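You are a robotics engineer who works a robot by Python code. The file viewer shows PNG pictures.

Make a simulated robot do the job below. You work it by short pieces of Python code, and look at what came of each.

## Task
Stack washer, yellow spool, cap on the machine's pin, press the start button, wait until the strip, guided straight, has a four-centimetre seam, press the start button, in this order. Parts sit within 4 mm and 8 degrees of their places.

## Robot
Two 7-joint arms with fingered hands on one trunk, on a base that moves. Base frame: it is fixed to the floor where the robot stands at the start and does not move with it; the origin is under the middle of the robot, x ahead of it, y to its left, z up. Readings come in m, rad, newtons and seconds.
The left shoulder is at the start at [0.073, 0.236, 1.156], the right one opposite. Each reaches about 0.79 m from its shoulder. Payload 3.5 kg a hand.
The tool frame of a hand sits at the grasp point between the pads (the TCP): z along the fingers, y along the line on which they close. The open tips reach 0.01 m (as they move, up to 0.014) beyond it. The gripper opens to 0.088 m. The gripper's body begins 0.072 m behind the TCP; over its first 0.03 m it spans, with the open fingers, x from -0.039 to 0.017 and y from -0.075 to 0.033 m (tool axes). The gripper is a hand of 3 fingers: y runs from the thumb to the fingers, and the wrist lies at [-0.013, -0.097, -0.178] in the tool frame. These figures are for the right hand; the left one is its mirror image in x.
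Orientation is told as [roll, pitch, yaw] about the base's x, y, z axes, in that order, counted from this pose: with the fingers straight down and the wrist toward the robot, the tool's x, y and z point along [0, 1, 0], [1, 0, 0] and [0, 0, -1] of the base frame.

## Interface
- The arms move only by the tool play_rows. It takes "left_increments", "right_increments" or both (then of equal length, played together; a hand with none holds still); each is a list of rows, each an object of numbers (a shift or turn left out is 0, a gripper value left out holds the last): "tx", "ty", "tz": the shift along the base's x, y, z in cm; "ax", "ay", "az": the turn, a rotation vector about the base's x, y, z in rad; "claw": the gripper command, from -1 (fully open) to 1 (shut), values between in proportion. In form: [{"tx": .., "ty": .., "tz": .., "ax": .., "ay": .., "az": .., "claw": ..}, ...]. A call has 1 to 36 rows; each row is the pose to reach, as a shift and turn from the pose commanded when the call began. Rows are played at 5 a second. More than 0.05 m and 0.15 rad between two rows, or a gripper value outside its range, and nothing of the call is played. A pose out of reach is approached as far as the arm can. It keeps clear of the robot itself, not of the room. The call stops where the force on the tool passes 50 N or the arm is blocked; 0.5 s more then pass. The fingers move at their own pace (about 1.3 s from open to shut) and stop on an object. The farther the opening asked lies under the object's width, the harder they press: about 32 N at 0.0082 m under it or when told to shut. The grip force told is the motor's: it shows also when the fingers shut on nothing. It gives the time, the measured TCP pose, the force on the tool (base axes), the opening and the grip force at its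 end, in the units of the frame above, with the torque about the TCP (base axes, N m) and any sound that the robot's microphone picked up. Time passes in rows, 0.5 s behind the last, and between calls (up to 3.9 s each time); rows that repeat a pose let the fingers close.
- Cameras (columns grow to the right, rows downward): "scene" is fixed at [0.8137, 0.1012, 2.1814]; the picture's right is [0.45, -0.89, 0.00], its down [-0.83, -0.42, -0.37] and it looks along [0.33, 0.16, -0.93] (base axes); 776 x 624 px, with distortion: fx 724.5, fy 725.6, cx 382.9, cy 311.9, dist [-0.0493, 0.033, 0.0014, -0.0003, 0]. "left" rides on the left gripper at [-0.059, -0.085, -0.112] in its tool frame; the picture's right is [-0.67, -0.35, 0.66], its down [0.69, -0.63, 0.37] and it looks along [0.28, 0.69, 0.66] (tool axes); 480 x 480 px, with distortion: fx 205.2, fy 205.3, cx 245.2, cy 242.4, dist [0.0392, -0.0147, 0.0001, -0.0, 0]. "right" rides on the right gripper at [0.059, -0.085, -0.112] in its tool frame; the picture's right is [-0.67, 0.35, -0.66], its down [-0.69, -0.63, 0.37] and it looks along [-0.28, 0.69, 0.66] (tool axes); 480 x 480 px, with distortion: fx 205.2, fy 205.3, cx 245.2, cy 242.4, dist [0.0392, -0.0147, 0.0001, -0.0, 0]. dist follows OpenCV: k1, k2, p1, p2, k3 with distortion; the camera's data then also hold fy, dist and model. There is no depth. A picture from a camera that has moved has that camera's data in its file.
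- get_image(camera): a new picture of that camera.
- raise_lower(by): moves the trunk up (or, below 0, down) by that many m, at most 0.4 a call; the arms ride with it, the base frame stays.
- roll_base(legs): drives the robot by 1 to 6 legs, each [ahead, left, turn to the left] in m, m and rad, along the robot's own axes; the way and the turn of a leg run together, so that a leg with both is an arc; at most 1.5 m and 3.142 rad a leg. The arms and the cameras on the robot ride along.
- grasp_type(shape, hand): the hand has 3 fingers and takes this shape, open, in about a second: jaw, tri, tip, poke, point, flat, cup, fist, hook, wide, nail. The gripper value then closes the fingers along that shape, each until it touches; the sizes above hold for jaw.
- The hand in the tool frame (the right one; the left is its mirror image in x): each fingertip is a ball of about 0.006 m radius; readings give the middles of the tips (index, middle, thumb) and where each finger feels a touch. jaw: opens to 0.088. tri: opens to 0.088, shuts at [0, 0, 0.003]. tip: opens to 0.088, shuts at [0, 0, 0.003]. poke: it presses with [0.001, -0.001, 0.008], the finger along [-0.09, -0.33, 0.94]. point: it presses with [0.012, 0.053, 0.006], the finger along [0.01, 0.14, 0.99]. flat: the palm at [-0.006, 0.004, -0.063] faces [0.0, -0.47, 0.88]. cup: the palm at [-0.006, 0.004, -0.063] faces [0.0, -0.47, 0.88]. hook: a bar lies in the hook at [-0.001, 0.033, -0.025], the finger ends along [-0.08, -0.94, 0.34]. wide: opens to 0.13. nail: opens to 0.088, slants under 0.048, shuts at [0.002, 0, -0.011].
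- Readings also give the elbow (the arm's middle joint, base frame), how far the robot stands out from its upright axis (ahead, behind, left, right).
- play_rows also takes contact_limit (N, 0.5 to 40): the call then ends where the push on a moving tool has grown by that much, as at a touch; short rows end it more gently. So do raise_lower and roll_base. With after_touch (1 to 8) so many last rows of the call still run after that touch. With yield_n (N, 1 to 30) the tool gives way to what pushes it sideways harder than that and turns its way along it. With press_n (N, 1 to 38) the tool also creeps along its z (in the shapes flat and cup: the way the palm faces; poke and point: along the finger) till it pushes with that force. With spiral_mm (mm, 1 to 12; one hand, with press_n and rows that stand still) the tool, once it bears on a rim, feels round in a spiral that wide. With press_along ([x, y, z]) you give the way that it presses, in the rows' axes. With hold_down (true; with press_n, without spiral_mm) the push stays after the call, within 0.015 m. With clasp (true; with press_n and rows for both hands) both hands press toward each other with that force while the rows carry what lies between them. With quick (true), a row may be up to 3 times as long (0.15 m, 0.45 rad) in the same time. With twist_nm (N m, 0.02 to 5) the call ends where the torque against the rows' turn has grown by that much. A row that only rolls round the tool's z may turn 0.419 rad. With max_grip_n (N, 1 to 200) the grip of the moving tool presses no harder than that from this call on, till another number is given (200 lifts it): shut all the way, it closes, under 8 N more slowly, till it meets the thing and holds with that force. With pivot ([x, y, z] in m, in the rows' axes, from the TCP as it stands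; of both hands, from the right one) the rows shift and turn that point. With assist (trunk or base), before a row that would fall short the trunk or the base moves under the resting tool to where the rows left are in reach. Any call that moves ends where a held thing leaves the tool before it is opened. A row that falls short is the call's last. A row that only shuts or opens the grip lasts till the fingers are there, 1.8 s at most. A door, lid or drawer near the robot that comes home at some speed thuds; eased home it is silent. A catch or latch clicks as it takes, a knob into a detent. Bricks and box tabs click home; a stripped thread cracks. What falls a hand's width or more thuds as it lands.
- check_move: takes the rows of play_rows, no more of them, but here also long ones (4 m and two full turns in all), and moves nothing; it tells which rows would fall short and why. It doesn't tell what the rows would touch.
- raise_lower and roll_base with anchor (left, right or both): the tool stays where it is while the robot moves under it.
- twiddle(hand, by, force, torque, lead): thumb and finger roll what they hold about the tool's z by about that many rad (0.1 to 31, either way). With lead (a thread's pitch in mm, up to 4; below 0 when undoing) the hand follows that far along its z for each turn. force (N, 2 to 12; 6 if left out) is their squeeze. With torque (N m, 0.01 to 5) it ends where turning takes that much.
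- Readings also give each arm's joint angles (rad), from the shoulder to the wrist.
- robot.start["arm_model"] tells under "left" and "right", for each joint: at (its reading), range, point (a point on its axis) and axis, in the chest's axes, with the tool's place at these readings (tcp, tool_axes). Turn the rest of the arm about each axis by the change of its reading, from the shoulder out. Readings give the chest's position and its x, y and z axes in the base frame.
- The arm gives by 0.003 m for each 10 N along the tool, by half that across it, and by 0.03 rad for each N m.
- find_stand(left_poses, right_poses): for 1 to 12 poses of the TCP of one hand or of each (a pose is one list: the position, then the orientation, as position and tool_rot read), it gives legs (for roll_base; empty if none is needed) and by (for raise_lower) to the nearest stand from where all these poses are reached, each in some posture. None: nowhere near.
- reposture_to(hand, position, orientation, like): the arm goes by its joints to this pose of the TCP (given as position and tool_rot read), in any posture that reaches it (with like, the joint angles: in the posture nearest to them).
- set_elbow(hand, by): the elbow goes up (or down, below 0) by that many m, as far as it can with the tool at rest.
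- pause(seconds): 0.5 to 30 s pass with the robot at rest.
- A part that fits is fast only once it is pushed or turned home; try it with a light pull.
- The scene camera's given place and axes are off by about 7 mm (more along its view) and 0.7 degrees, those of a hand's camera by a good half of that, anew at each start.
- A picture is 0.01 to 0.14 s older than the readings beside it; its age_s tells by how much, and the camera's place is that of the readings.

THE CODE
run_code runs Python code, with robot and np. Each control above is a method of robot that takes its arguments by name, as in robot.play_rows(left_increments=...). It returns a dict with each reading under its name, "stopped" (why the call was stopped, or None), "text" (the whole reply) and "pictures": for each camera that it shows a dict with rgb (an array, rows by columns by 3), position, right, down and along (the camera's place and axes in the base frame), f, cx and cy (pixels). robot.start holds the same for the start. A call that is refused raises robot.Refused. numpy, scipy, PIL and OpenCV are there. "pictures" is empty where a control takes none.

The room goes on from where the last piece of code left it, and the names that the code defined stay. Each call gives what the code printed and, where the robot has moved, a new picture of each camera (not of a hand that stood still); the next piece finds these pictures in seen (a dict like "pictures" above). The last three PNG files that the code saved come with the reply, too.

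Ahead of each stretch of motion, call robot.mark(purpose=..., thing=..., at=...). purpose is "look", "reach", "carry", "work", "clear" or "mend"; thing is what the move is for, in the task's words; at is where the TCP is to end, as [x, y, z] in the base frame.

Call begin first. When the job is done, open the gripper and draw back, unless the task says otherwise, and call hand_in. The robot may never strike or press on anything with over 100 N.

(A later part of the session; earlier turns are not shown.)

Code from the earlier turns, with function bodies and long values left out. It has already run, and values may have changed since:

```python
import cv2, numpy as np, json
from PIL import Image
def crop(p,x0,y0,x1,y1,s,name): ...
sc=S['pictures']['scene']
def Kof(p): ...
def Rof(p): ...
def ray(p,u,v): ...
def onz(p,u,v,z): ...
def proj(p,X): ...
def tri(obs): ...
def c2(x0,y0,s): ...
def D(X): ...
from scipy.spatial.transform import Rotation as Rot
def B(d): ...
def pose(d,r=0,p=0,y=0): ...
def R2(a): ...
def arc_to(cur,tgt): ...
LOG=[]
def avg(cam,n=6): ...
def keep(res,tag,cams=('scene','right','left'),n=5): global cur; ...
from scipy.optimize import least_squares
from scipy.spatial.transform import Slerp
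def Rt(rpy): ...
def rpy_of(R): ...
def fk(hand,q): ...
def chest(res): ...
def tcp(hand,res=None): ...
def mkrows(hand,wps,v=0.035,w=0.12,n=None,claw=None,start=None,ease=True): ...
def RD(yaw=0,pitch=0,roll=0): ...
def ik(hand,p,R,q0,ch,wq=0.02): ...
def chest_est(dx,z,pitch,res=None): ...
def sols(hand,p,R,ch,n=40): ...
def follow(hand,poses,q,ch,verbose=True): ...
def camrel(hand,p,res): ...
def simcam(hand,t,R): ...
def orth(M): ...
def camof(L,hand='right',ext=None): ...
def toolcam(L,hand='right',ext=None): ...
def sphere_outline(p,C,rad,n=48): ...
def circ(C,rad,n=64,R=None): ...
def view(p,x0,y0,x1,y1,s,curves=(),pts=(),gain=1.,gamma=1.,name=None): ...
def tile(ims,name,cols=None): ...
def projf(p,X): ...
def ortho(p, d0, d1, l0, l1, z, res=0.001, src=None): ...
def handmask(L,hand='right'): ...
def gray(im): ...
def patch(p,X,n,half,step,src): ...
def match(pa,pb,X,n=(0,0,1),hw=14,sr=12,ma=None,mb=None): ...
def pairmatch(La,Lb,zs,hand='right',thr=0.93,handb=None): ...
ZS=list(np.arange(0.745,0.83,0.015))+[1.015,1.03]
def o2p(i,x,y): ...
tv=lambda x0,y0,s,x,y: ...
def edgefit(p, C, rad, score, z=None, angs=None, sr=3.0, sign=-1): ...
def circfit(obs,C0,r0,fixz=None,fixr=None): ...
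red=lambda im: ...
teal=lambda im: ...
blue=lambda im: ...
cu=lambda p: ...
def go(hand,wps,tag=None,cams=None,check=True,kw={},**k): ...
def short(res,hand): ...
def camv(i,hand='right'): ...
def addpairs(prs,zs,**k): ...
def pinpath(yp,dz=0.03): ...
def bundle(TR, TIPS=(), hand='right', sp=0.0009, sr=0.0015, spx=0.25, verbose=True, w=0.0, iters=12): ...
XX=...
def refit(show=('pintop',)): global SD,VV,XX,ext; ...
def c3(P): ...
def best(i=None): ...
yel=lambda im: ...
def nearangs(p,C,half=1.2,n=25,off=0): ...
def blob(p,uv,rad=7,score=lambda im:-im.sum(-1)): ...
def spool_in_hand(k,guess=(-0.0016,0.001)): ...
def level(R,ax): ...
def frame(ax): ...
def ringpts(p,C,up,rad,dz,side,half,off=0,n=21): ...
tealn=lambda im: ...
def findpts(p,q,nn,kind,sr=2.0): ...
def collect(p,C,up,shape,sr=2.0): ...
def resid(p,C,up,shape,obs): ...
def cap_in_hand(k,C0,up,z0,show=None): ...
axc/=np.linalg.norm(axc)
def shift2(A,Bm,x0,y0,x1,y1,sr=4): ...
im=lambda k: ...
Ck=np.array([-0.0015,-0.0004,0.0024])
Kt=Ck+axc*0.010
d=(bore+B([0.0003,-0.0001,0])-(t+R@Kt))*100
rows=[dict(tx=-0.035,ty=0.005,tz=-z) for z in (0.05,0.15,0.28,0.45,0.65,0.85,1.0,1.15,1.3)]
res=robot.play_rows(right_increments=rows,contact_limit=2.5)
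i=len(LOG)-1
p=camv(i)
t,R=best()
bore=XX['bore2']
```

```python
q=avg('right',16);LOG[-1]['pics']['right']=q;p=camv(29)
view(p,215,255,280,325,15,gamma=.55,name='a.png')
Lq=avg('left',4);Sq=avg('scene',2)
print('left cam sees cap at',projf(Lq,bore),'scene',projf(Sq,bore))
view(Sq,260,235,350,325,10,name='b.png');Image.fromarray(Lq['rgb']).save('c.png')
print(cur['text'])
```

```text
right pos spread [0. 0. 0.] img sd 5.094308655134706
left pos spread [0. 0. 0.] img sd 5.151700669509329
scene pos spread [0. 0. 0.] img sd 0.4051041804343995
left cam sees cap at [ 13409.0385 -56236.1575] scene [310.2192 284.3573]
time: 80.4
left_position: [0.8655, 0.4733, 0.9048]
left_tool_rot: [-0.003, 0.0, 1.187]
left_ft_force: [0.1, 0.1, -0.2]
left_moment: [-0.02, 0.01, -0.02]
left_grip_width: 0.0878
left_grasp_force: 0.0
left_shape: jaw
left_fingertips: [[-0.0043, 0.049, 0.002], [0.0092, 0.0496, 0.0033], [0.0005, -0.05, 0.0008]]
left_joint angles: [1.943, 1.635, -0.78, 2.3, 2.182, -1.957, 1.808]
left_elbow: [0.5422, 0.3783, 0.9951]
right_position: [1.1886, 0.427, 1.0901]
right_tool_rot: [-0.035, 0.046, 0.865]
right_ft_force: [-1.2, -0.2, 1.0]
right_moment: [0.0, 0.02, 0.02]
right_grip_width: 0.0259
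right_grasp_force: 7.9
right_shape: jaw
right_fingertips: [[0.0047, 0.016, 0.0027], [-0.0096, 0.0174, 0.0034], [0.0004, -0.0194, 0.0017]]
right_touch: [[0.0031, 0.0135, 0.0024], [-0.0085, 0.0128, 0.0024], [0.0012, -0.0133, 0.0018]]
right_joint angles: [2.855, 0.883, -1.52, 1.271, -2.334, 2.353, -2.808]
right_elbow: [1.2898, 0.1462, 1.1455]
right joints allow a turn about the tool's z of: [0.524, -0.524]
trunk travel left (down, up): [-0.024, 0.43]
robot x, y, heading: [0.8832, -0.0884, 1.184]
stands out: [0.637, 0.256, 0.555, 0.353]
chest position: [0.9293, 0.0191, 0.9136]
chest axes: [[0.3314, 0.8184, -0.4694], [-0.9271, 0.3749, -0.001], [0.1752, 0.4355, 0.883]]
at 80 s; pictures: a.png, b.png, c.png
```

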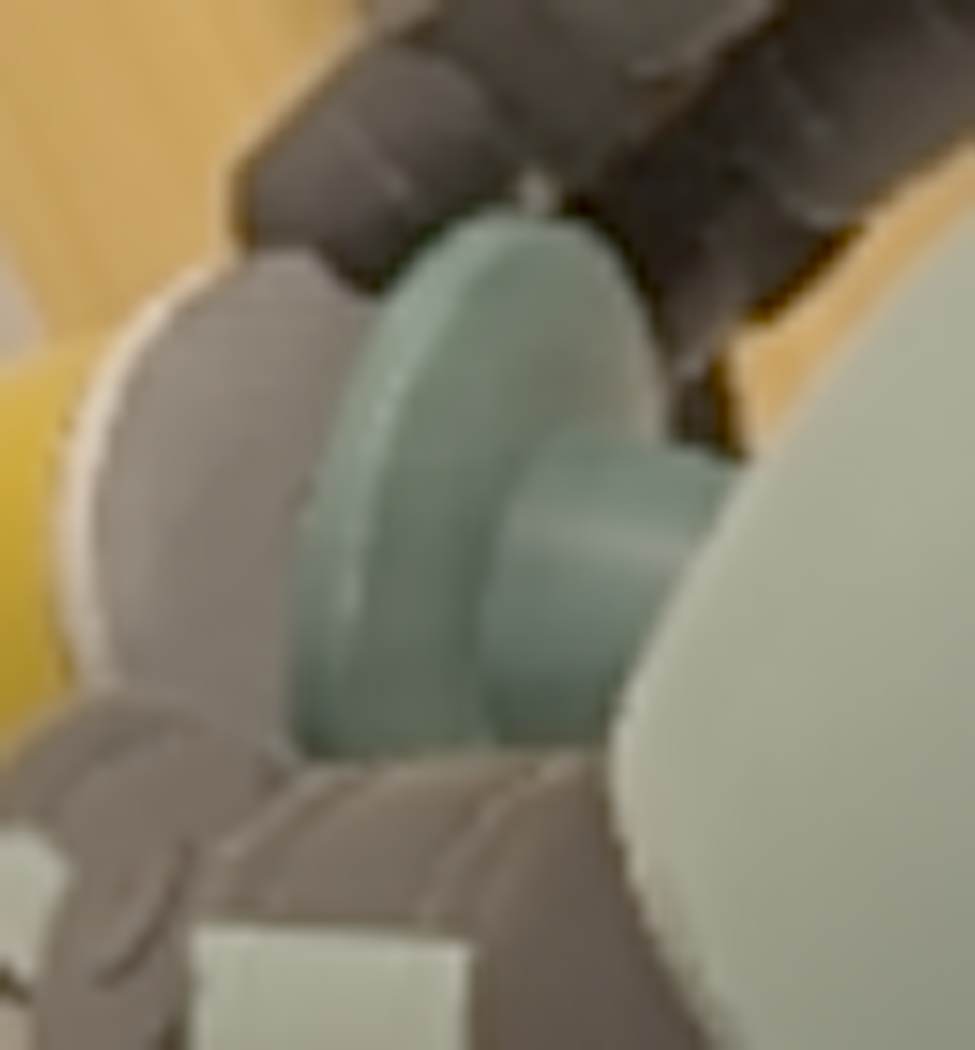

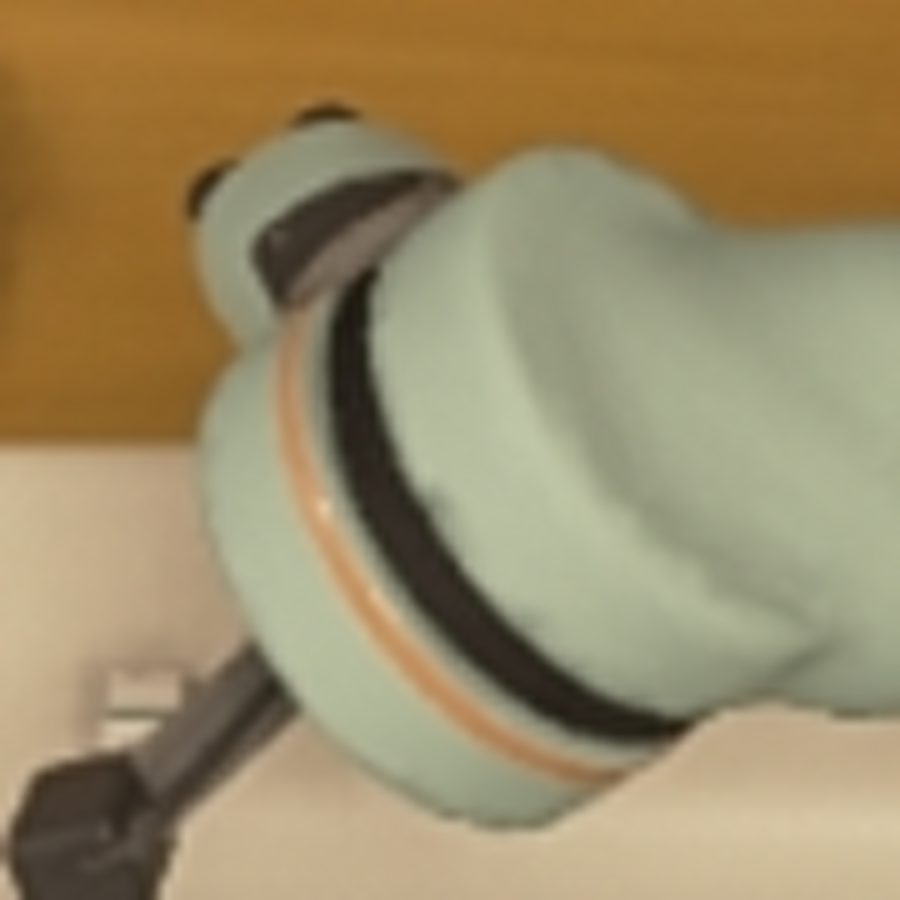

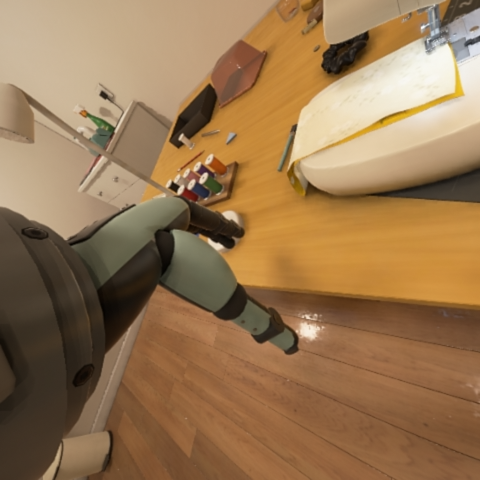

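```python
from scipy.spatial import cKDTree
def ring3(C,up,rad,dz,n=720):
    u,v,w=frame(up);a_=np.linspace(0,2*np.pi,n);return C+w*dz+rad*(np.outer(np.cos(a_),u)+np.outer(np.sin(a_),v))
z15=lambda L_:np.array([tv(215,255,15,*x) for x in L_])
topr=z15([(345,640),(350,590),(365,480),(385,400),(420,320),(460,260)]);topf=z15([(520,218),(570,222),(610,258),(645,330),(664,400)])
botr=z15([(288,720),(290,620),(303,520),(333,410),(383,300),(440,233)]);kb=z15([(490,720),(478,640),(495,540),(530,465)])
pt=toolcam(LOG[29])
def fitc(x,zfix=None):
    C=x[:3];up=np.r_[x[3:5],-1];o=[]
    for P_,rad,dz in ((topr,.0163,.0012),(topf,.0168,.0012),(botr,.0167,-.0015),(kb,x[5],.0015)):
        o.append(cKDTree(projf(pt,ring3(C,up,rad,dz,3000))).query(P_)[0])
    return np.r_[np.concatenate(o),(x[5]-.0083)/.001,0 if zfix is None else (x[2]-zfix)/1e-4]
for zf in (None,-0.006,-0.008,-0.010,-0.012):
    s=least_squares(fitc,[-.006,0,-.009,-.5,0,.0083],x_scale=[1e-3]*3+[.05,.05,1e-3],args=(zf,));x=s.x;up=np.r_[x[3:5],-1];up/=np.linalg.norm(up)
    print(zf,'C',x[:3]*1e3,'up',up,'tilt',np.degrees(np.arccos(-up[2])).round(1),'rms',np.sqrt((s.fun**2).mean()).round(2),'tip10',(x[:3]-up*.0105)*1e3,x[5])
    if zf is None: xb=x.copy()
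t,R=best();bore=XX['bore2']
sp=circfit([(p,edgefit(p,bore-[0,0,.0028],.0147,lambda im:-yel(im),angs=nearangs(p,bore,0.6,off=-0.1)))],bore-[0,0,.0028],.0147,fixz=bore[2]-.0028,fixr=.0147)[0]
print('bore in tool (old)',R.T@(bore-t)*1e3,'now',R.T@(sp+[0,0,.0028]-t)*1e3,c3(cur['right_touch']))
up=np.r_[xb[3:5],-1]
view(pt,215,255,280,325,15,[projf(pt,ring3(xb[:3],up,*a_)) for a_ in ((.0168,.0012),(.0167,-.0015),(xb[5],.0015),(.0068,.0135),(.003,-.0105))]+[projf(p,circ(sp+[0,0,.0028],r_)) for r_ in (.0037,.0147)],gamma=.55,name='a.png');
```

```text
None C [ -2.9308  -7.772  -14.9792] up [-0.4066  0.0511 -0.9122] tilt 24.2 rms 0.49 tip10 [ 1.3384 -8.3081 -5.4013] 0.007015899426679072
-0.006 C [-7.4836 -0.1496 -6.0026] up [-0.4181 -0.0034 -0.9084] tilt 24.7 rms 0.57 tip10 [-3.0936 -0.1138  3.5356] 0.0065171963717455626
-0.008 C [-6.441  -1.8323 -8.0017] up [-0.417   0.0084 -0.9089] tilt 24.7 rms 0.53 tip10 [-2.0626 -1.9202  1.5415] 0.006578880515543387
-0.01 C [ -5.4336  -3.5255 -10.001 ] up [-0.4138  0.0206 -0.9102] tilt 24.5 rms 0.51 tip10 [-1.0892 -3.7421 -0.4444] 0.006681000132759884
-0.012 C [ -4.4329  -5.2361 -12.0007] up [-0.4105  0.0331 -0.9113] tilt 24.3 rms 0.49 tip10 [-0.1227 -5.5839 -2.4324] 0.006805027674170653
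bore in tool (old) [-2.9589 -0.9157  1.5662] now [-2.8691  0.3568  1.5072] (array([-0.0019,  0.0004]), np.float64(0.014042513906576097))
at 80 s; pictures: a.png
```

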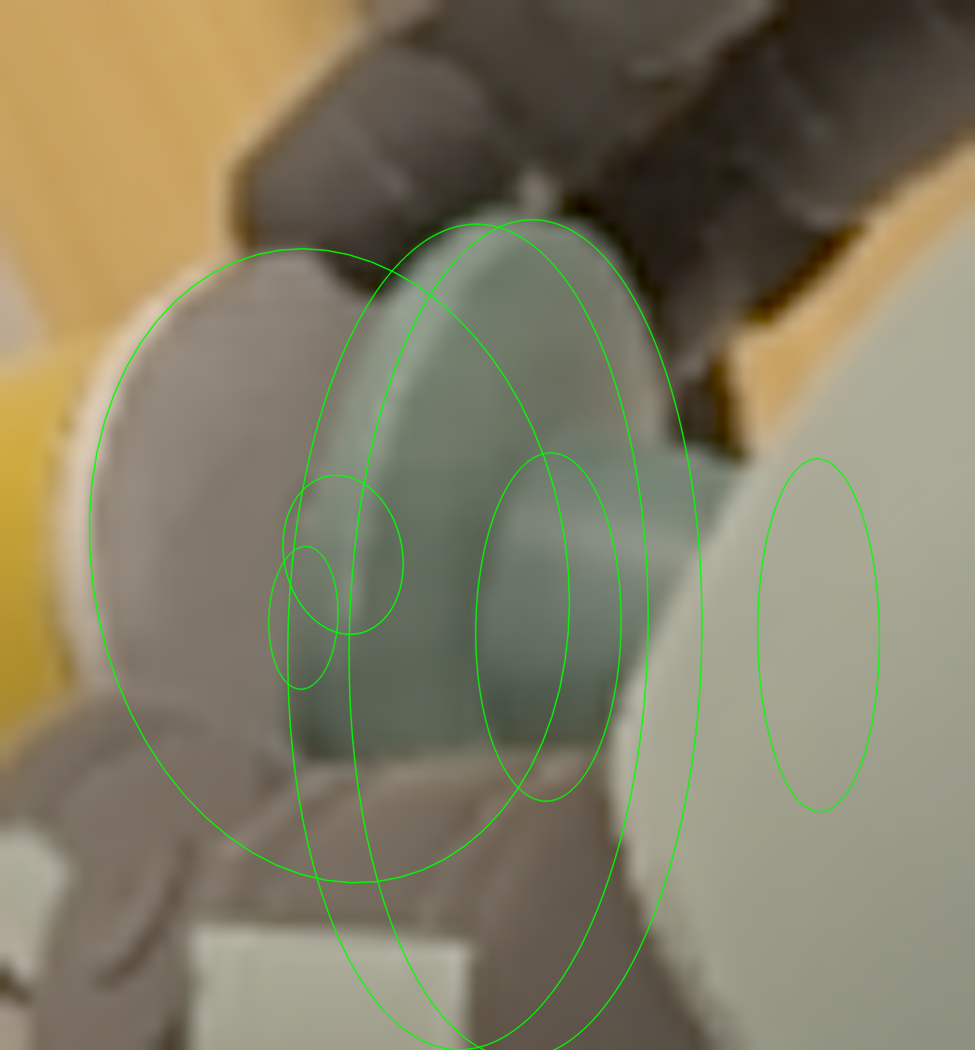

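```python
def Bv(v): return B(v)
def RL(phi,th,roll=0):
    z=B([np.sin(phi)*np.cos(th),-np.cos(phi)*np.cos(th),-np.sin(th)]);x=np.array([0,0,-1.]);x=x-z*(x@z);x/=np.linalg.norm(x)
    return np.c_[x,np.cross(z,x),z]@Rot.from_rotvec([0,0,roll]).as_matrix()
tR,RR_=best(29);capC=tR+RR_@np.array([-.0075,-.0002,-.006]);capU=RR_@np.array([-0.418,0,-0.908]);hi=capC+RR_@np.array([0.908,0,-0.418])*0.015+capU*0.0015
print('cap',D(capC),'raised edge',D(hi))
tl,Rl=tcp('left')
for phi,th in ((0.3,0.25),(0.5,0.25),(0.15,0.3)):
    Rg=RL(phi,th);tg=hi+RR_[:,0]*0.055+[0,0,0.012]
    wpl=[(B([1.07,0.02,1.04]),Slerp([0,1],Rot.from_matrix([Rl,Rg]))(0.5).as_matrix()),(tg+B([-0.04,0.04,0.0]),Rg),(tg,Rg)]
    rows=mkrows('left',wpl);print(phi,th,len(rows),robot.check_move(left_increments=rows)['text'])
    q=follow('left',[tcp('left')]+wpl,cur['left_joint angles'],chest(cur))
    ch=chest(cur);print('joints',[D(ch[0]+ch[1]@x).round(3).tolist() for x in fk('left',q)[2][3:]])
    c_=simcam('left',tg,Rg);print('cam',D(c_['position']),projf(c_,capC))
print('right cam',D(camv(29)['position']))
```

```text
cap [ 1.2575 -0.1571  1.0978] raised edge [ 1.2526 -0.1448  1.105 ]
0.3 0.25 17 every row is in reach
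left fingertips at the last pose, as now bent (base frame): [[1.182, 0.496, 1.121], [1.181, 0.499, 1.107], [1.109, 0.429, 1.116]]
[1.07 0.02 1.04] [ 1.98  1.41 -0.62  1.71  2.45 -1.71  1.53] 0.0 0.0 [0.721 0.108 0.99 ] 0.098
[ 1.191 -0.054  1.115] [ 1.93  0.98 -0.5   1.46  2.35 -1.23  1.42] 0.0 0.0 [0.84  0.096 0.948] 0.096
[ 1.231 -0.094  1.115] [ 2.    0.87 -0.57  1.42  2.23 -1.15  1.45] 0.0 0.0 [0.875 0.079 0.955] 0.079
joints [[0.875, 0.079, 0.955], [0.949, 0.087, 1.016], [1.086, 0.045, 1.147], [1.131, 0.014, 1.136]]
cam [ 1.1221 -0.0289  1.1964] [296.6691 291.2146]
0.5 0.25 17 every row is in reach
left fingertips at the last pose, as now bent (base frame): [[1.175, 0.503, 1.121], [1.173, 0.505, 1.107], [1.116, 0.423, 1.116]]
[1.07 0.02 1.04] [ 1.98  1.44 -0.61  1.79  2.35 -1.66  1.62] 0.0 0.0 [0.711 0.107 0.991] 0.098
[ 1.191 -0.054  1.115] [ 1.92  1.06 -0.53  1.64  2.07 -1.09  1.68] 0.0 0.0 [0.817 0.103 0.952] 0.103
[ 1.231 -0.094  1.115] [ 2.    0.94 -0.62  1.6   1.92 -1.04  1.76] 0.0 0.0 [0.855 0.088 0.961] 0.088
joints [[0.855, 0.088, 0.961], [0.929, 0.082, 1.023], [1.062, 0.013, 1.147], [1.111, -0.008, 1.136]]
cam [ 1.1113 -0.0518  1.1964] [304.4829 303.0627]
0.15 0.3 17 every row is in reach
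left fingertips at the last pose, as now bent (base frame): [[1.186, 0.49, 1.121], [1.185, 0.493, 1.107], [1.104, 0.435, 1.116]]
[1.07 0.02 1.04] [ 2.01  1.37 -0.63  1.65  2.51 -1.78  1.47] 0.0 0.0 [0.733 0.108 0.991] 0.099
[ 1.191 -0.054  1.115] [ 1.99  0.91 -0.51  1.28  2.54 -1.42  1.28] 0.0 0.0 [0.862 0.085 0.958] 0.085
[ 1.231 -0.094  1.115] [ 2.05  0.8  -0.57  1.24  2.43 -1.34  1.28] 0.0 0.0 [0.895 0.066 0.964] 0.066
joints [[0.895, 0.066, 0.964], [0.968, 0.084, 1.023], [1.109, 0.063, 1.155], [1.148, 0.026, 1.143]]
cam [ 1.1338 -0.0175  1.201 ] [292.6661 280.8721]
right cam [ 1.1625 -0.122   1.2043]
at 80 s; pictures: scene
```

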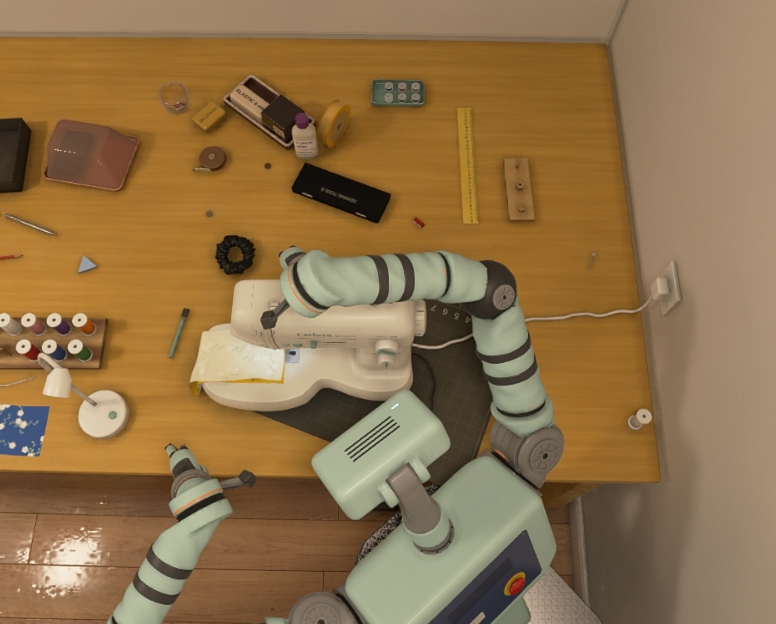

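```python
for ro in (0.35,-0.35):
    Rg=RL(0.15,0.12,ro);print(ro,'cam at poke',D(simcam('left',hi,Rg)['position']),'wrist',D(hi+Rg@np.array([.013,-.097,-.178])))
ro=0.35 if simcam('left',hi,RL(.15,.12,.35))['position'][2]<simcam('left',hi,RL(.15,.12,-.35))['position'][2] else -0.35
Rg=RL(0.15,0.12,ro);tg=hi+RR_[:,0]*0.058+[0,0,0.008]
wpl=[(B([1.05,0.025,1.06]),Slerp([0,1],Rot.from_matrix([Rl,Rg]))(0.5).as_matrix()),(tg+B([-0.04,0.045,0.002]),Rg),(tg,Rg)]
rows=mkrows('left',wpl+[(hi+RR_[:,0]*0.006+[0,0,0.008],Rg),(hi+RR_[:,0]*0.006+[0,0,-0.005],Rg)]);print(len(rows),robot.check_move(left_increments=rows)['text'])
q=follow('left',[tcp('left')]+wpl,cur['left_joint angles'],chest(cur));ch=chest(cur);print('joints',[D(ch[0]+ch[1]@x).round(3).tolist() for x in fk('left',q)[2][3:]])
print(projf(simcam('left',tg,Rg),capC))
for uv,z in (((233,300),1.0),((240,283),1.02),((240,335),1.0),((274,307),1.04)): print(D(onz(sc,*uv,z)))
```

```text
0.35 cam at poke [ 1.139  -0.0525  1.1412] wrist [1.1397 0.0224 1.0811]
-0.35 cam at poke [ 1.1777 -0.0537  1.1988] wrist [1.132  0.0132 1.1472]
23 every row is in reach
left fingertips at the last pose, as now bent (base frame): [[1.22, 0.455, 1.122], [1.225, 0.458, 1.11], [1.142, 0.407, 1.084]]
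[1.05  0.025 1.06 ] [ 1.87  1.47 -0.51  1.68  2.57 -1.59  1.24] 0.0 0.0 [0.699 0.109 0.98 ] 0.096
[ 1.19  -0.046  1.113] [ 1.78  0.83 -0.35  1.35  2.6  -1.16  0.84] 0.0 0.0 [0.866 0.087 0.897] 0.087
[ 1.23  -0.091  1.111] [ 1.84  0.73 -0.43  1.33  2.49 -1.05  0.83] 0.0 0.0 [0.898 0.069 0.902] 0.069
joints [[0.898, 0.069, 0.902], [0.974, 0.089, 0.956], [1.117, 0.075, 1.087], [1.154, 0.036, 1.093]]
[284.6522 291.2949]
[ 1.2646 -0.008   1.    ]
[ 1.2885 -0.0223  1.02  ]
[ 1.1989 -0.0252  1.    ]
[ 1.235  -0.0879  1.04  ]
at 80 s; pictures: scene
```

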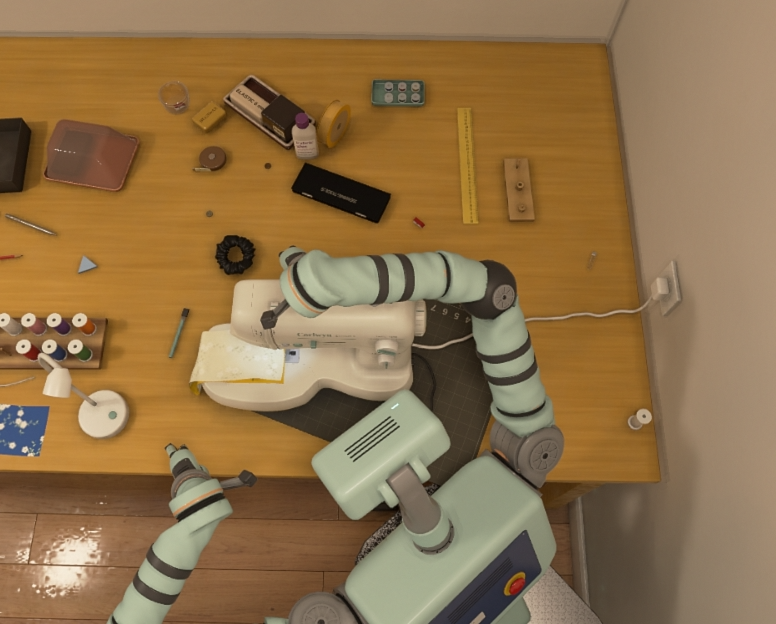

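```python
robot.mark(purpose='mend',thing='cap',at=[float(x) for x in hi])
res=robot.grasp_type(shape='poke',hand='left');keep(res,'poke',('left','right'));short(res,'left')
Rg=RL(0.15,0.12,0.27);tl,Rl=tcp('left')
wpl=[(B([1.05,0.025,1.06]),Slerp([0,1],Rot.from_matrix([Rl,Rg]))(0.5).as_matrix()),(tg+B([-0.04,0.045,0.002]),Rg),(tg,Rg)]
res=go('left',wpl,'leftlook',cams=('left','right','scene'),v=0.025,w=0.085);short(res,'right');i=len(LOG)-1
pl=camof(LOG[i],'left');u=projf(pl,capC).round().astype(int);print(u)
tile([view(pl,u[0]-45,u[1]-40,u[0]+45,u[1]+40,10,gamma=.7),view(LOG[i]['pics']['right'],200,250,280,330,10,gamma=.7)],'a.png')
```

```text
t 82.0 stopped None D [0.9856 0.0366 0.9049] rot [-0.003, -0.001, 1.187] F [0.5, -0.1, -0.1] M [0.01, 0.0, 0.03] w 0.0 gf 0.1
    left_fingertips: [[-0.0015, 0.0022, 0.0037], [0.008, -0.003, -0.0347], [-0.0109, 0.0017, -0.0293]]
    left_joint angles: [1.943, 1.635, -0.78, 2.3, 2.182, -1.957, 1.808]
    left_elbow: [0.5446, 0.38, 0.9947]
t 88.6 stopped None D [ 1.2312 -0.0922  1.1117] rot [-1.44, -0.268, 0.576] F [0.1, -0.1, -0.4] M [0.02, 0.01, 0.02] w 0.0 gf 0.0
    left_fingertips: [[-0.0024, 0.0002, 0.0024], [0.0081, -0.0029, -0.0386], [-0.0053, -0.0032, -0.0353]]
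    left_joint angles: [1.848, 0.702, -0.372, 1.344, 2.388, -1.122, 1.0]
    left_elbow: [0.7797, 0.4595, 0.9044]
    left joints allow a turn about the tool's z of: [1.396, -1.396]
27 rows; err mm [1.7 0.  0.7] view 31
t 88.6 stopped None D [ 1.2547 -0.1511  1.0915] rot [-0.032, 0.044, 0.866] F [0.0, 0.5, 1.1] M [-0.02, 0.0, 0.01] w 0.0227 gf 10.7
    right_fingertips: [[0.0059, 0.0143, 0.0032], [-0.0098, 0.0163, 0.0039], [0.0001, -0.0191, 0.0017]]
    right_touch: [[0.0033, 0.0119, 0.0037], [-0.0067, 0.0124, 0.0039], [0.0002, -0.0138, 0.0023]]
    right_joint angles: [2.855, 0.887, -1.52, 1.276, -2.334, 2.353, -2.805]
    right_elbow: [1.2935, 0.1429, 1.1464]
[283 293]
at 89 s; pictures: scene, right, left, a.png
```

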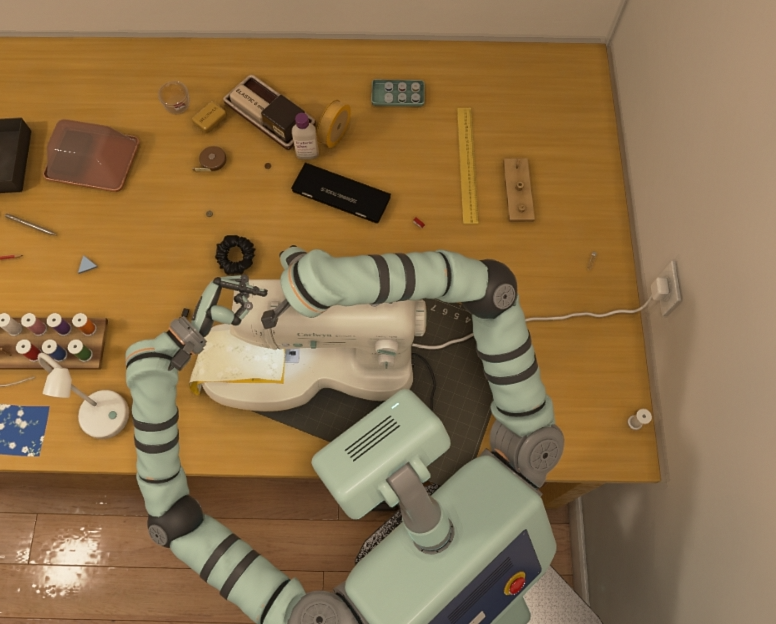

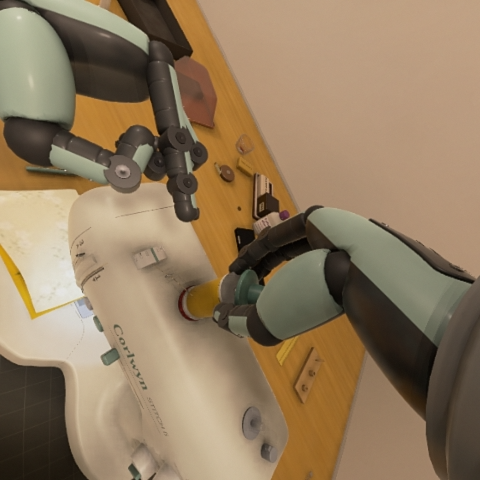

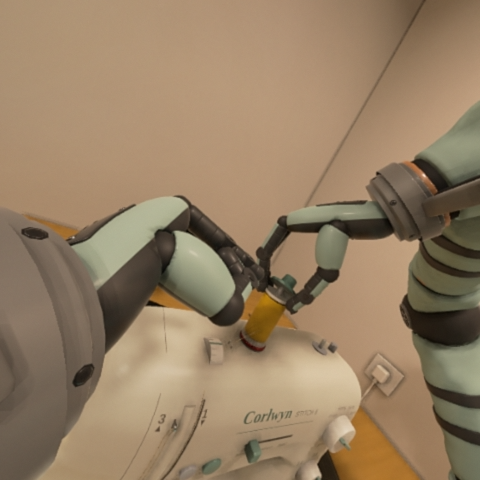

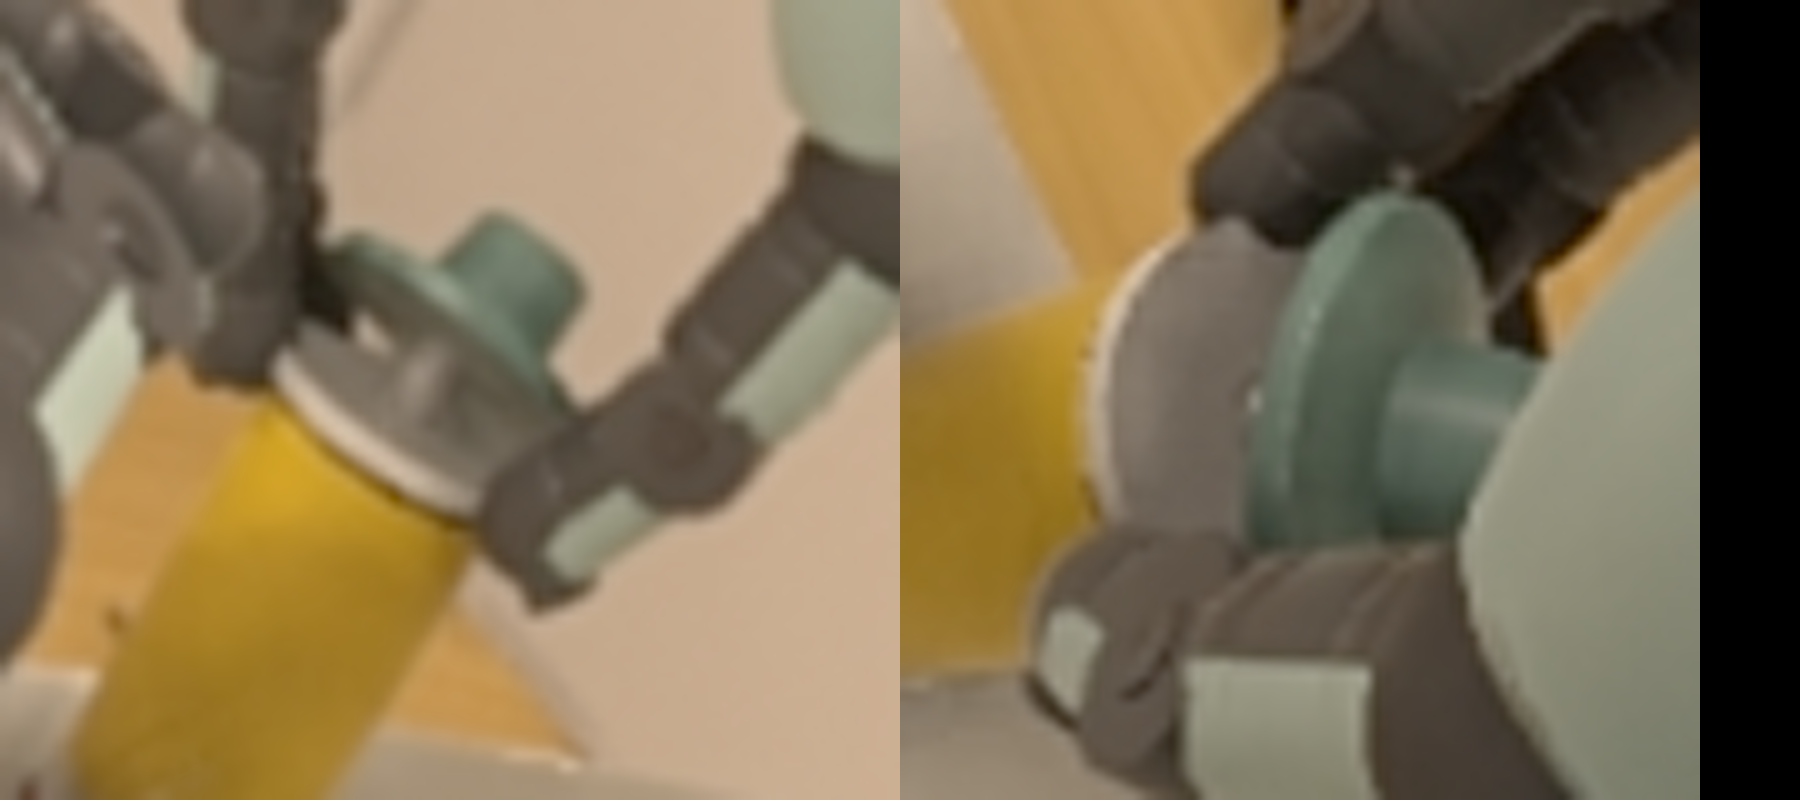

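```python
LOG[31]['pics']['left']=avg('left',30);LOG[31]['pics']['right']=avg('right',12)
pl=camof(LOG[31],'left')
def stretch(c,lo,hi_): return np.clip((c.astype(float)-lo)/(hi_-lo)*255,0,255).astype(np.uint8)
c=cv2.resize(pl['rgb'][268:312,258:304],None,fx=20,fy=20,interpolation=cv2.INTER_LANCZOS4)
tile([stretch(c,20,130),stretch(c,40,100)],'a.png')
view(pl,140,330,370,480,6,name='b.png');
```

```text
left pos spread [0. 0. 0.] img sd 5.840586547706254
right pos spread [0. 0. 0.] img sd 5.4958453804679985
at 89 s; pictures: a.png, b.png
```

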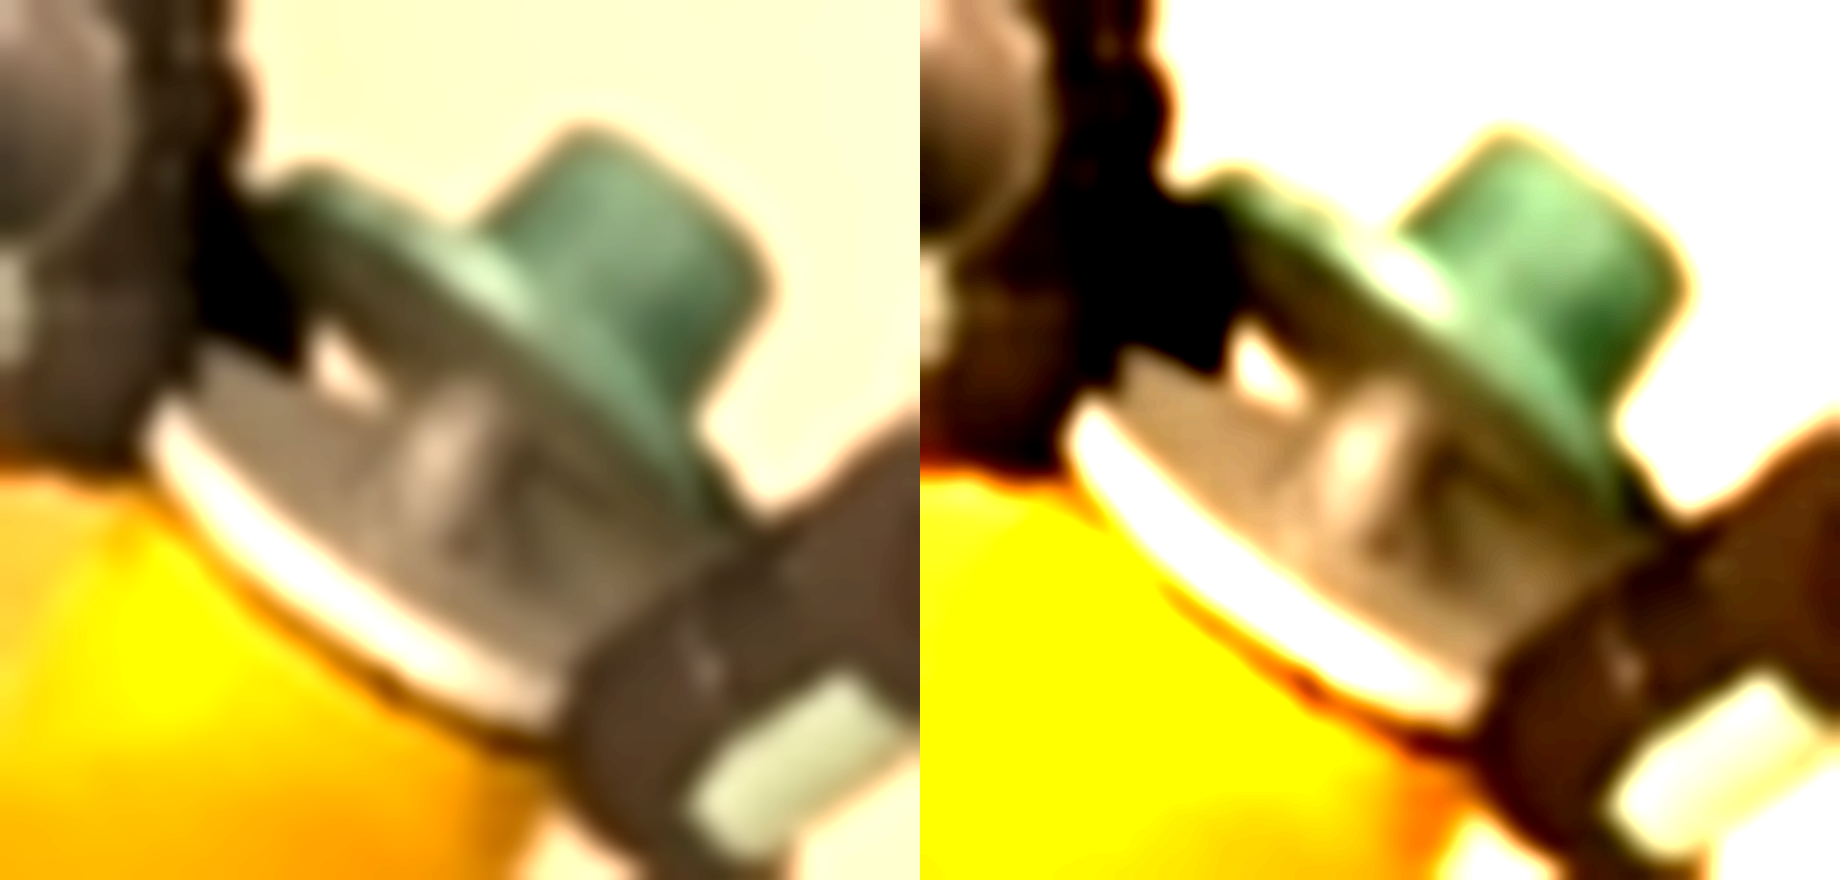

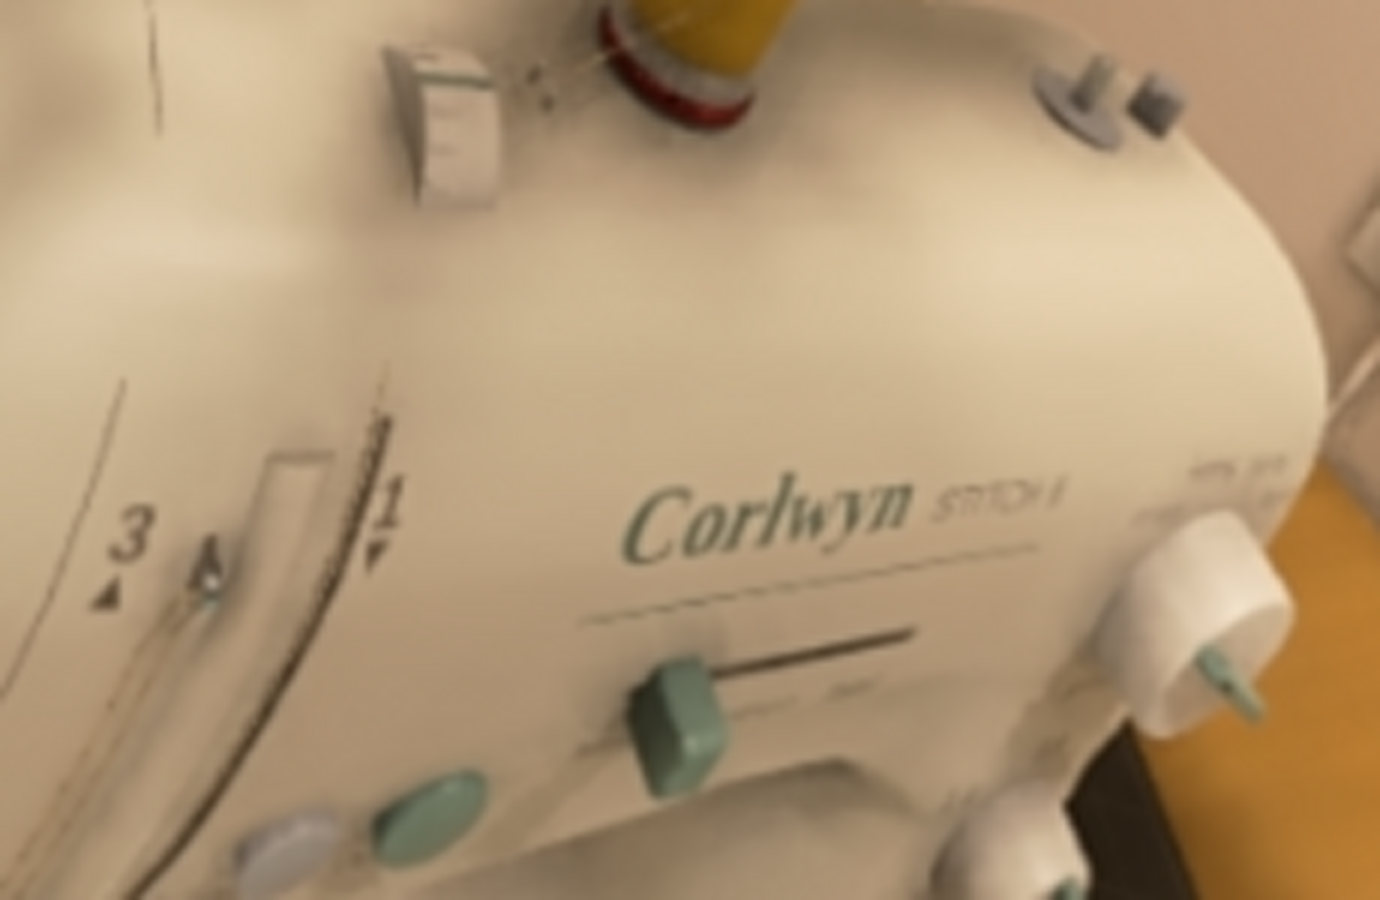

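```python
addpairs(((29,31),(28,31)),[1.03,1.015,.745,.815]);refit(('bore2',))
pr=camv(31);pl=camof(LOG[31],'left');tR,RR_=best(31);bore=XX['bore2']
z20=lambda L_:np.array([tv(258,268,20,*x) for x in L_])
# spool top now, from the right picture
sp=circfit([(pr,edgefit(pr,bore-[0,0,.0028],.0147,lambda im:-yel(im),angs=nearangs(pr,bore,0.6,off=-0.1)))],bore-[0,0,.0028],.0147,fixz=bore[2]-.0028,fixr=.0147)[0]+[0,0,.0028];print('spool top',D(sp),D(bore))
z10=lambda L_:np.array([tv(200,250,10,x-900,y) for x,y in L_])
Rtop=z10([(1300,430),(1302,380),(1312,320),(1335,260),(1365,213)]);Rfar=z10([(1400,193),(1435,203),(1465,245),(1483,300)]);Rbot=z10([(1250,520),(1250,450),(1262,380),(1280,310),(1310,245)]);Rkb=z10([(1385,510),(1378,450),(1388,395),(1410,355)])
Lfl=z20([(200,530),(300,620),(400,680),(530,725)]);Lft=z20([(175,405),(250,510),(350,590),(450,650),(540,690),(205,345),(300,378)])
Lkt=z20([(595,125),(660,165),(720,215),(772,275)]);Lbn=z20([(340,235),(450,300),(560,385),(650,470)]);Ltn=z20([(330,168),(400,198),(450,225)]);Lbf=z20([(330,315),(385,385)])
def plmod(x):
    q=dict(pl);q['position']=pl['position']+x[0]*pl['right']+x[1]*pl['down'];return q
dist_=lambda p,P_,C,up,rad,dz:cKDTree(projf(p,ring3(C,up,rad,dz,3000))).query(P_)[0]
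def f(x):
    q=plmod(x[5:7]);C=x[:3];up=np.r_[x[3:5],1];Z=np.array([0,0,1.])
    return np.concatenate([dist_(pr,Rtop,C,up,.0163,.0012),dist_(pr,Rfar,C,up,.0168,.0012),dist_(pr,Rbot,C,up,.0167,-.0015),dist_(pr,Rkb,C,up,.0075,.0025)*.5,
      dist_(q,Lfl,sp,Z,.0147,-.0028),dist_(q,Lft,sp,Z,.0145,0),dist_(q,Lkt,C,up,.0066,x[7]),dist_(q,Lbn,C,up,.0167,-.0015),dist_(q,Ltn,C,up,.0167,.0015),dist_(q,Lbf,C,up,.0167,-.0015),[(x[7]-.0135)/.001]])
d0=(z20([(420,510)])[0]-projf(pl,sp))*-np.linalg.norm(sp-pl['position'])/215
s=least_squares(f,np.r_[capC,capU[:2]/capU[2],d0,.0135],x_scale=[1e-3]*3+[.05,.05]+[1e-3]*3,loss='soft_l1',f_scale=.4);x=s.x
capC=x[:3];capU=np.r_[x[3:5],1];capU/=np.linalg.norm(capU);ql=plmod(x[5:7])
print('rms',np.sqrt((s.fun**2).mean()),'cap',D(capC),'rel spool top',D(capC-sp)*1e3,'up',D(capU),np.degrees(np.arccos(capU[2])),'cam shift',x[5:]*1e3)
print('axis meets spool top at',D(capC-capU*(capC[2]-sp[2])/capU[2]-sp)*1e3,'after',(capC[2]-sp[2])/capU[2])
cv_=lambda p:[projf(p,ring3(capC,capU,*a_)) for a_ in ((.0168,.0015),(.0167,-.0015),(.0066,x[7]),(.003,-.0105),(.003,-.0015))]+[projf(p,circ(sp,r_)) for r_ in (.0037,.0147)]
tile([view(ql,258,268,304,312,18,cv_(ql),gamma=.6),view(pr,215,260,270,315,15,cv_(pr),gamma=.6)],'a.png')
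tl,Rl=tcp('left');ftl=tl+Rl@np.array(cur['left_fingertips'][0]);u=projf(pr,ftl).round().astype(int)
u2=projf(pl,ftl).round().astype(int)
tile([view(pr,u[0]-30,u[1]-40,u[0]+30,u[1]+20,12,[sphere_outline(pr,ftl,.0055)],gamma=.6),view(ql,u2[0]-30,u2[1]-30,u2[0]+30,u2[1]+30,12,[sphere_outline(ql,ftl,.0055)],gamma=.6)],'b.png');print(u,u2)
```

```text
29 31 105; 28 31 91; 
ext [-0.55  6.45  0.62  5.62 -4.07  4.68] sd [0.64 0.93 1.08 1.26 1.   1.11] med px 0.022284116876477356 pose rms 0.47 1.04
bore2 [1.1911 0.4236 1.0902] [ 1.2548 -0.1535  1.0902] [1.05 0.68 1.34]
spool top [ 1.2561 -0.1538  1.0902] [ 1.2548 -0.1535  1.0902]
rms 0.41719581315546833 cap [ 1.258  -0.1578  1.0978] rel spool top [ 1.8715 -3.9871  7.6399] up [ 0.2239 -0.355   0.9077] 24.8138772140516 cam shift [-1.1302  5.5563 14.0281]
axis meets spool top at [-0.0129 -0.9994  0.    ] after 0.008416955200013784
[187 210] [255 279]
at 89 s; pictures: a.png, b.png
```

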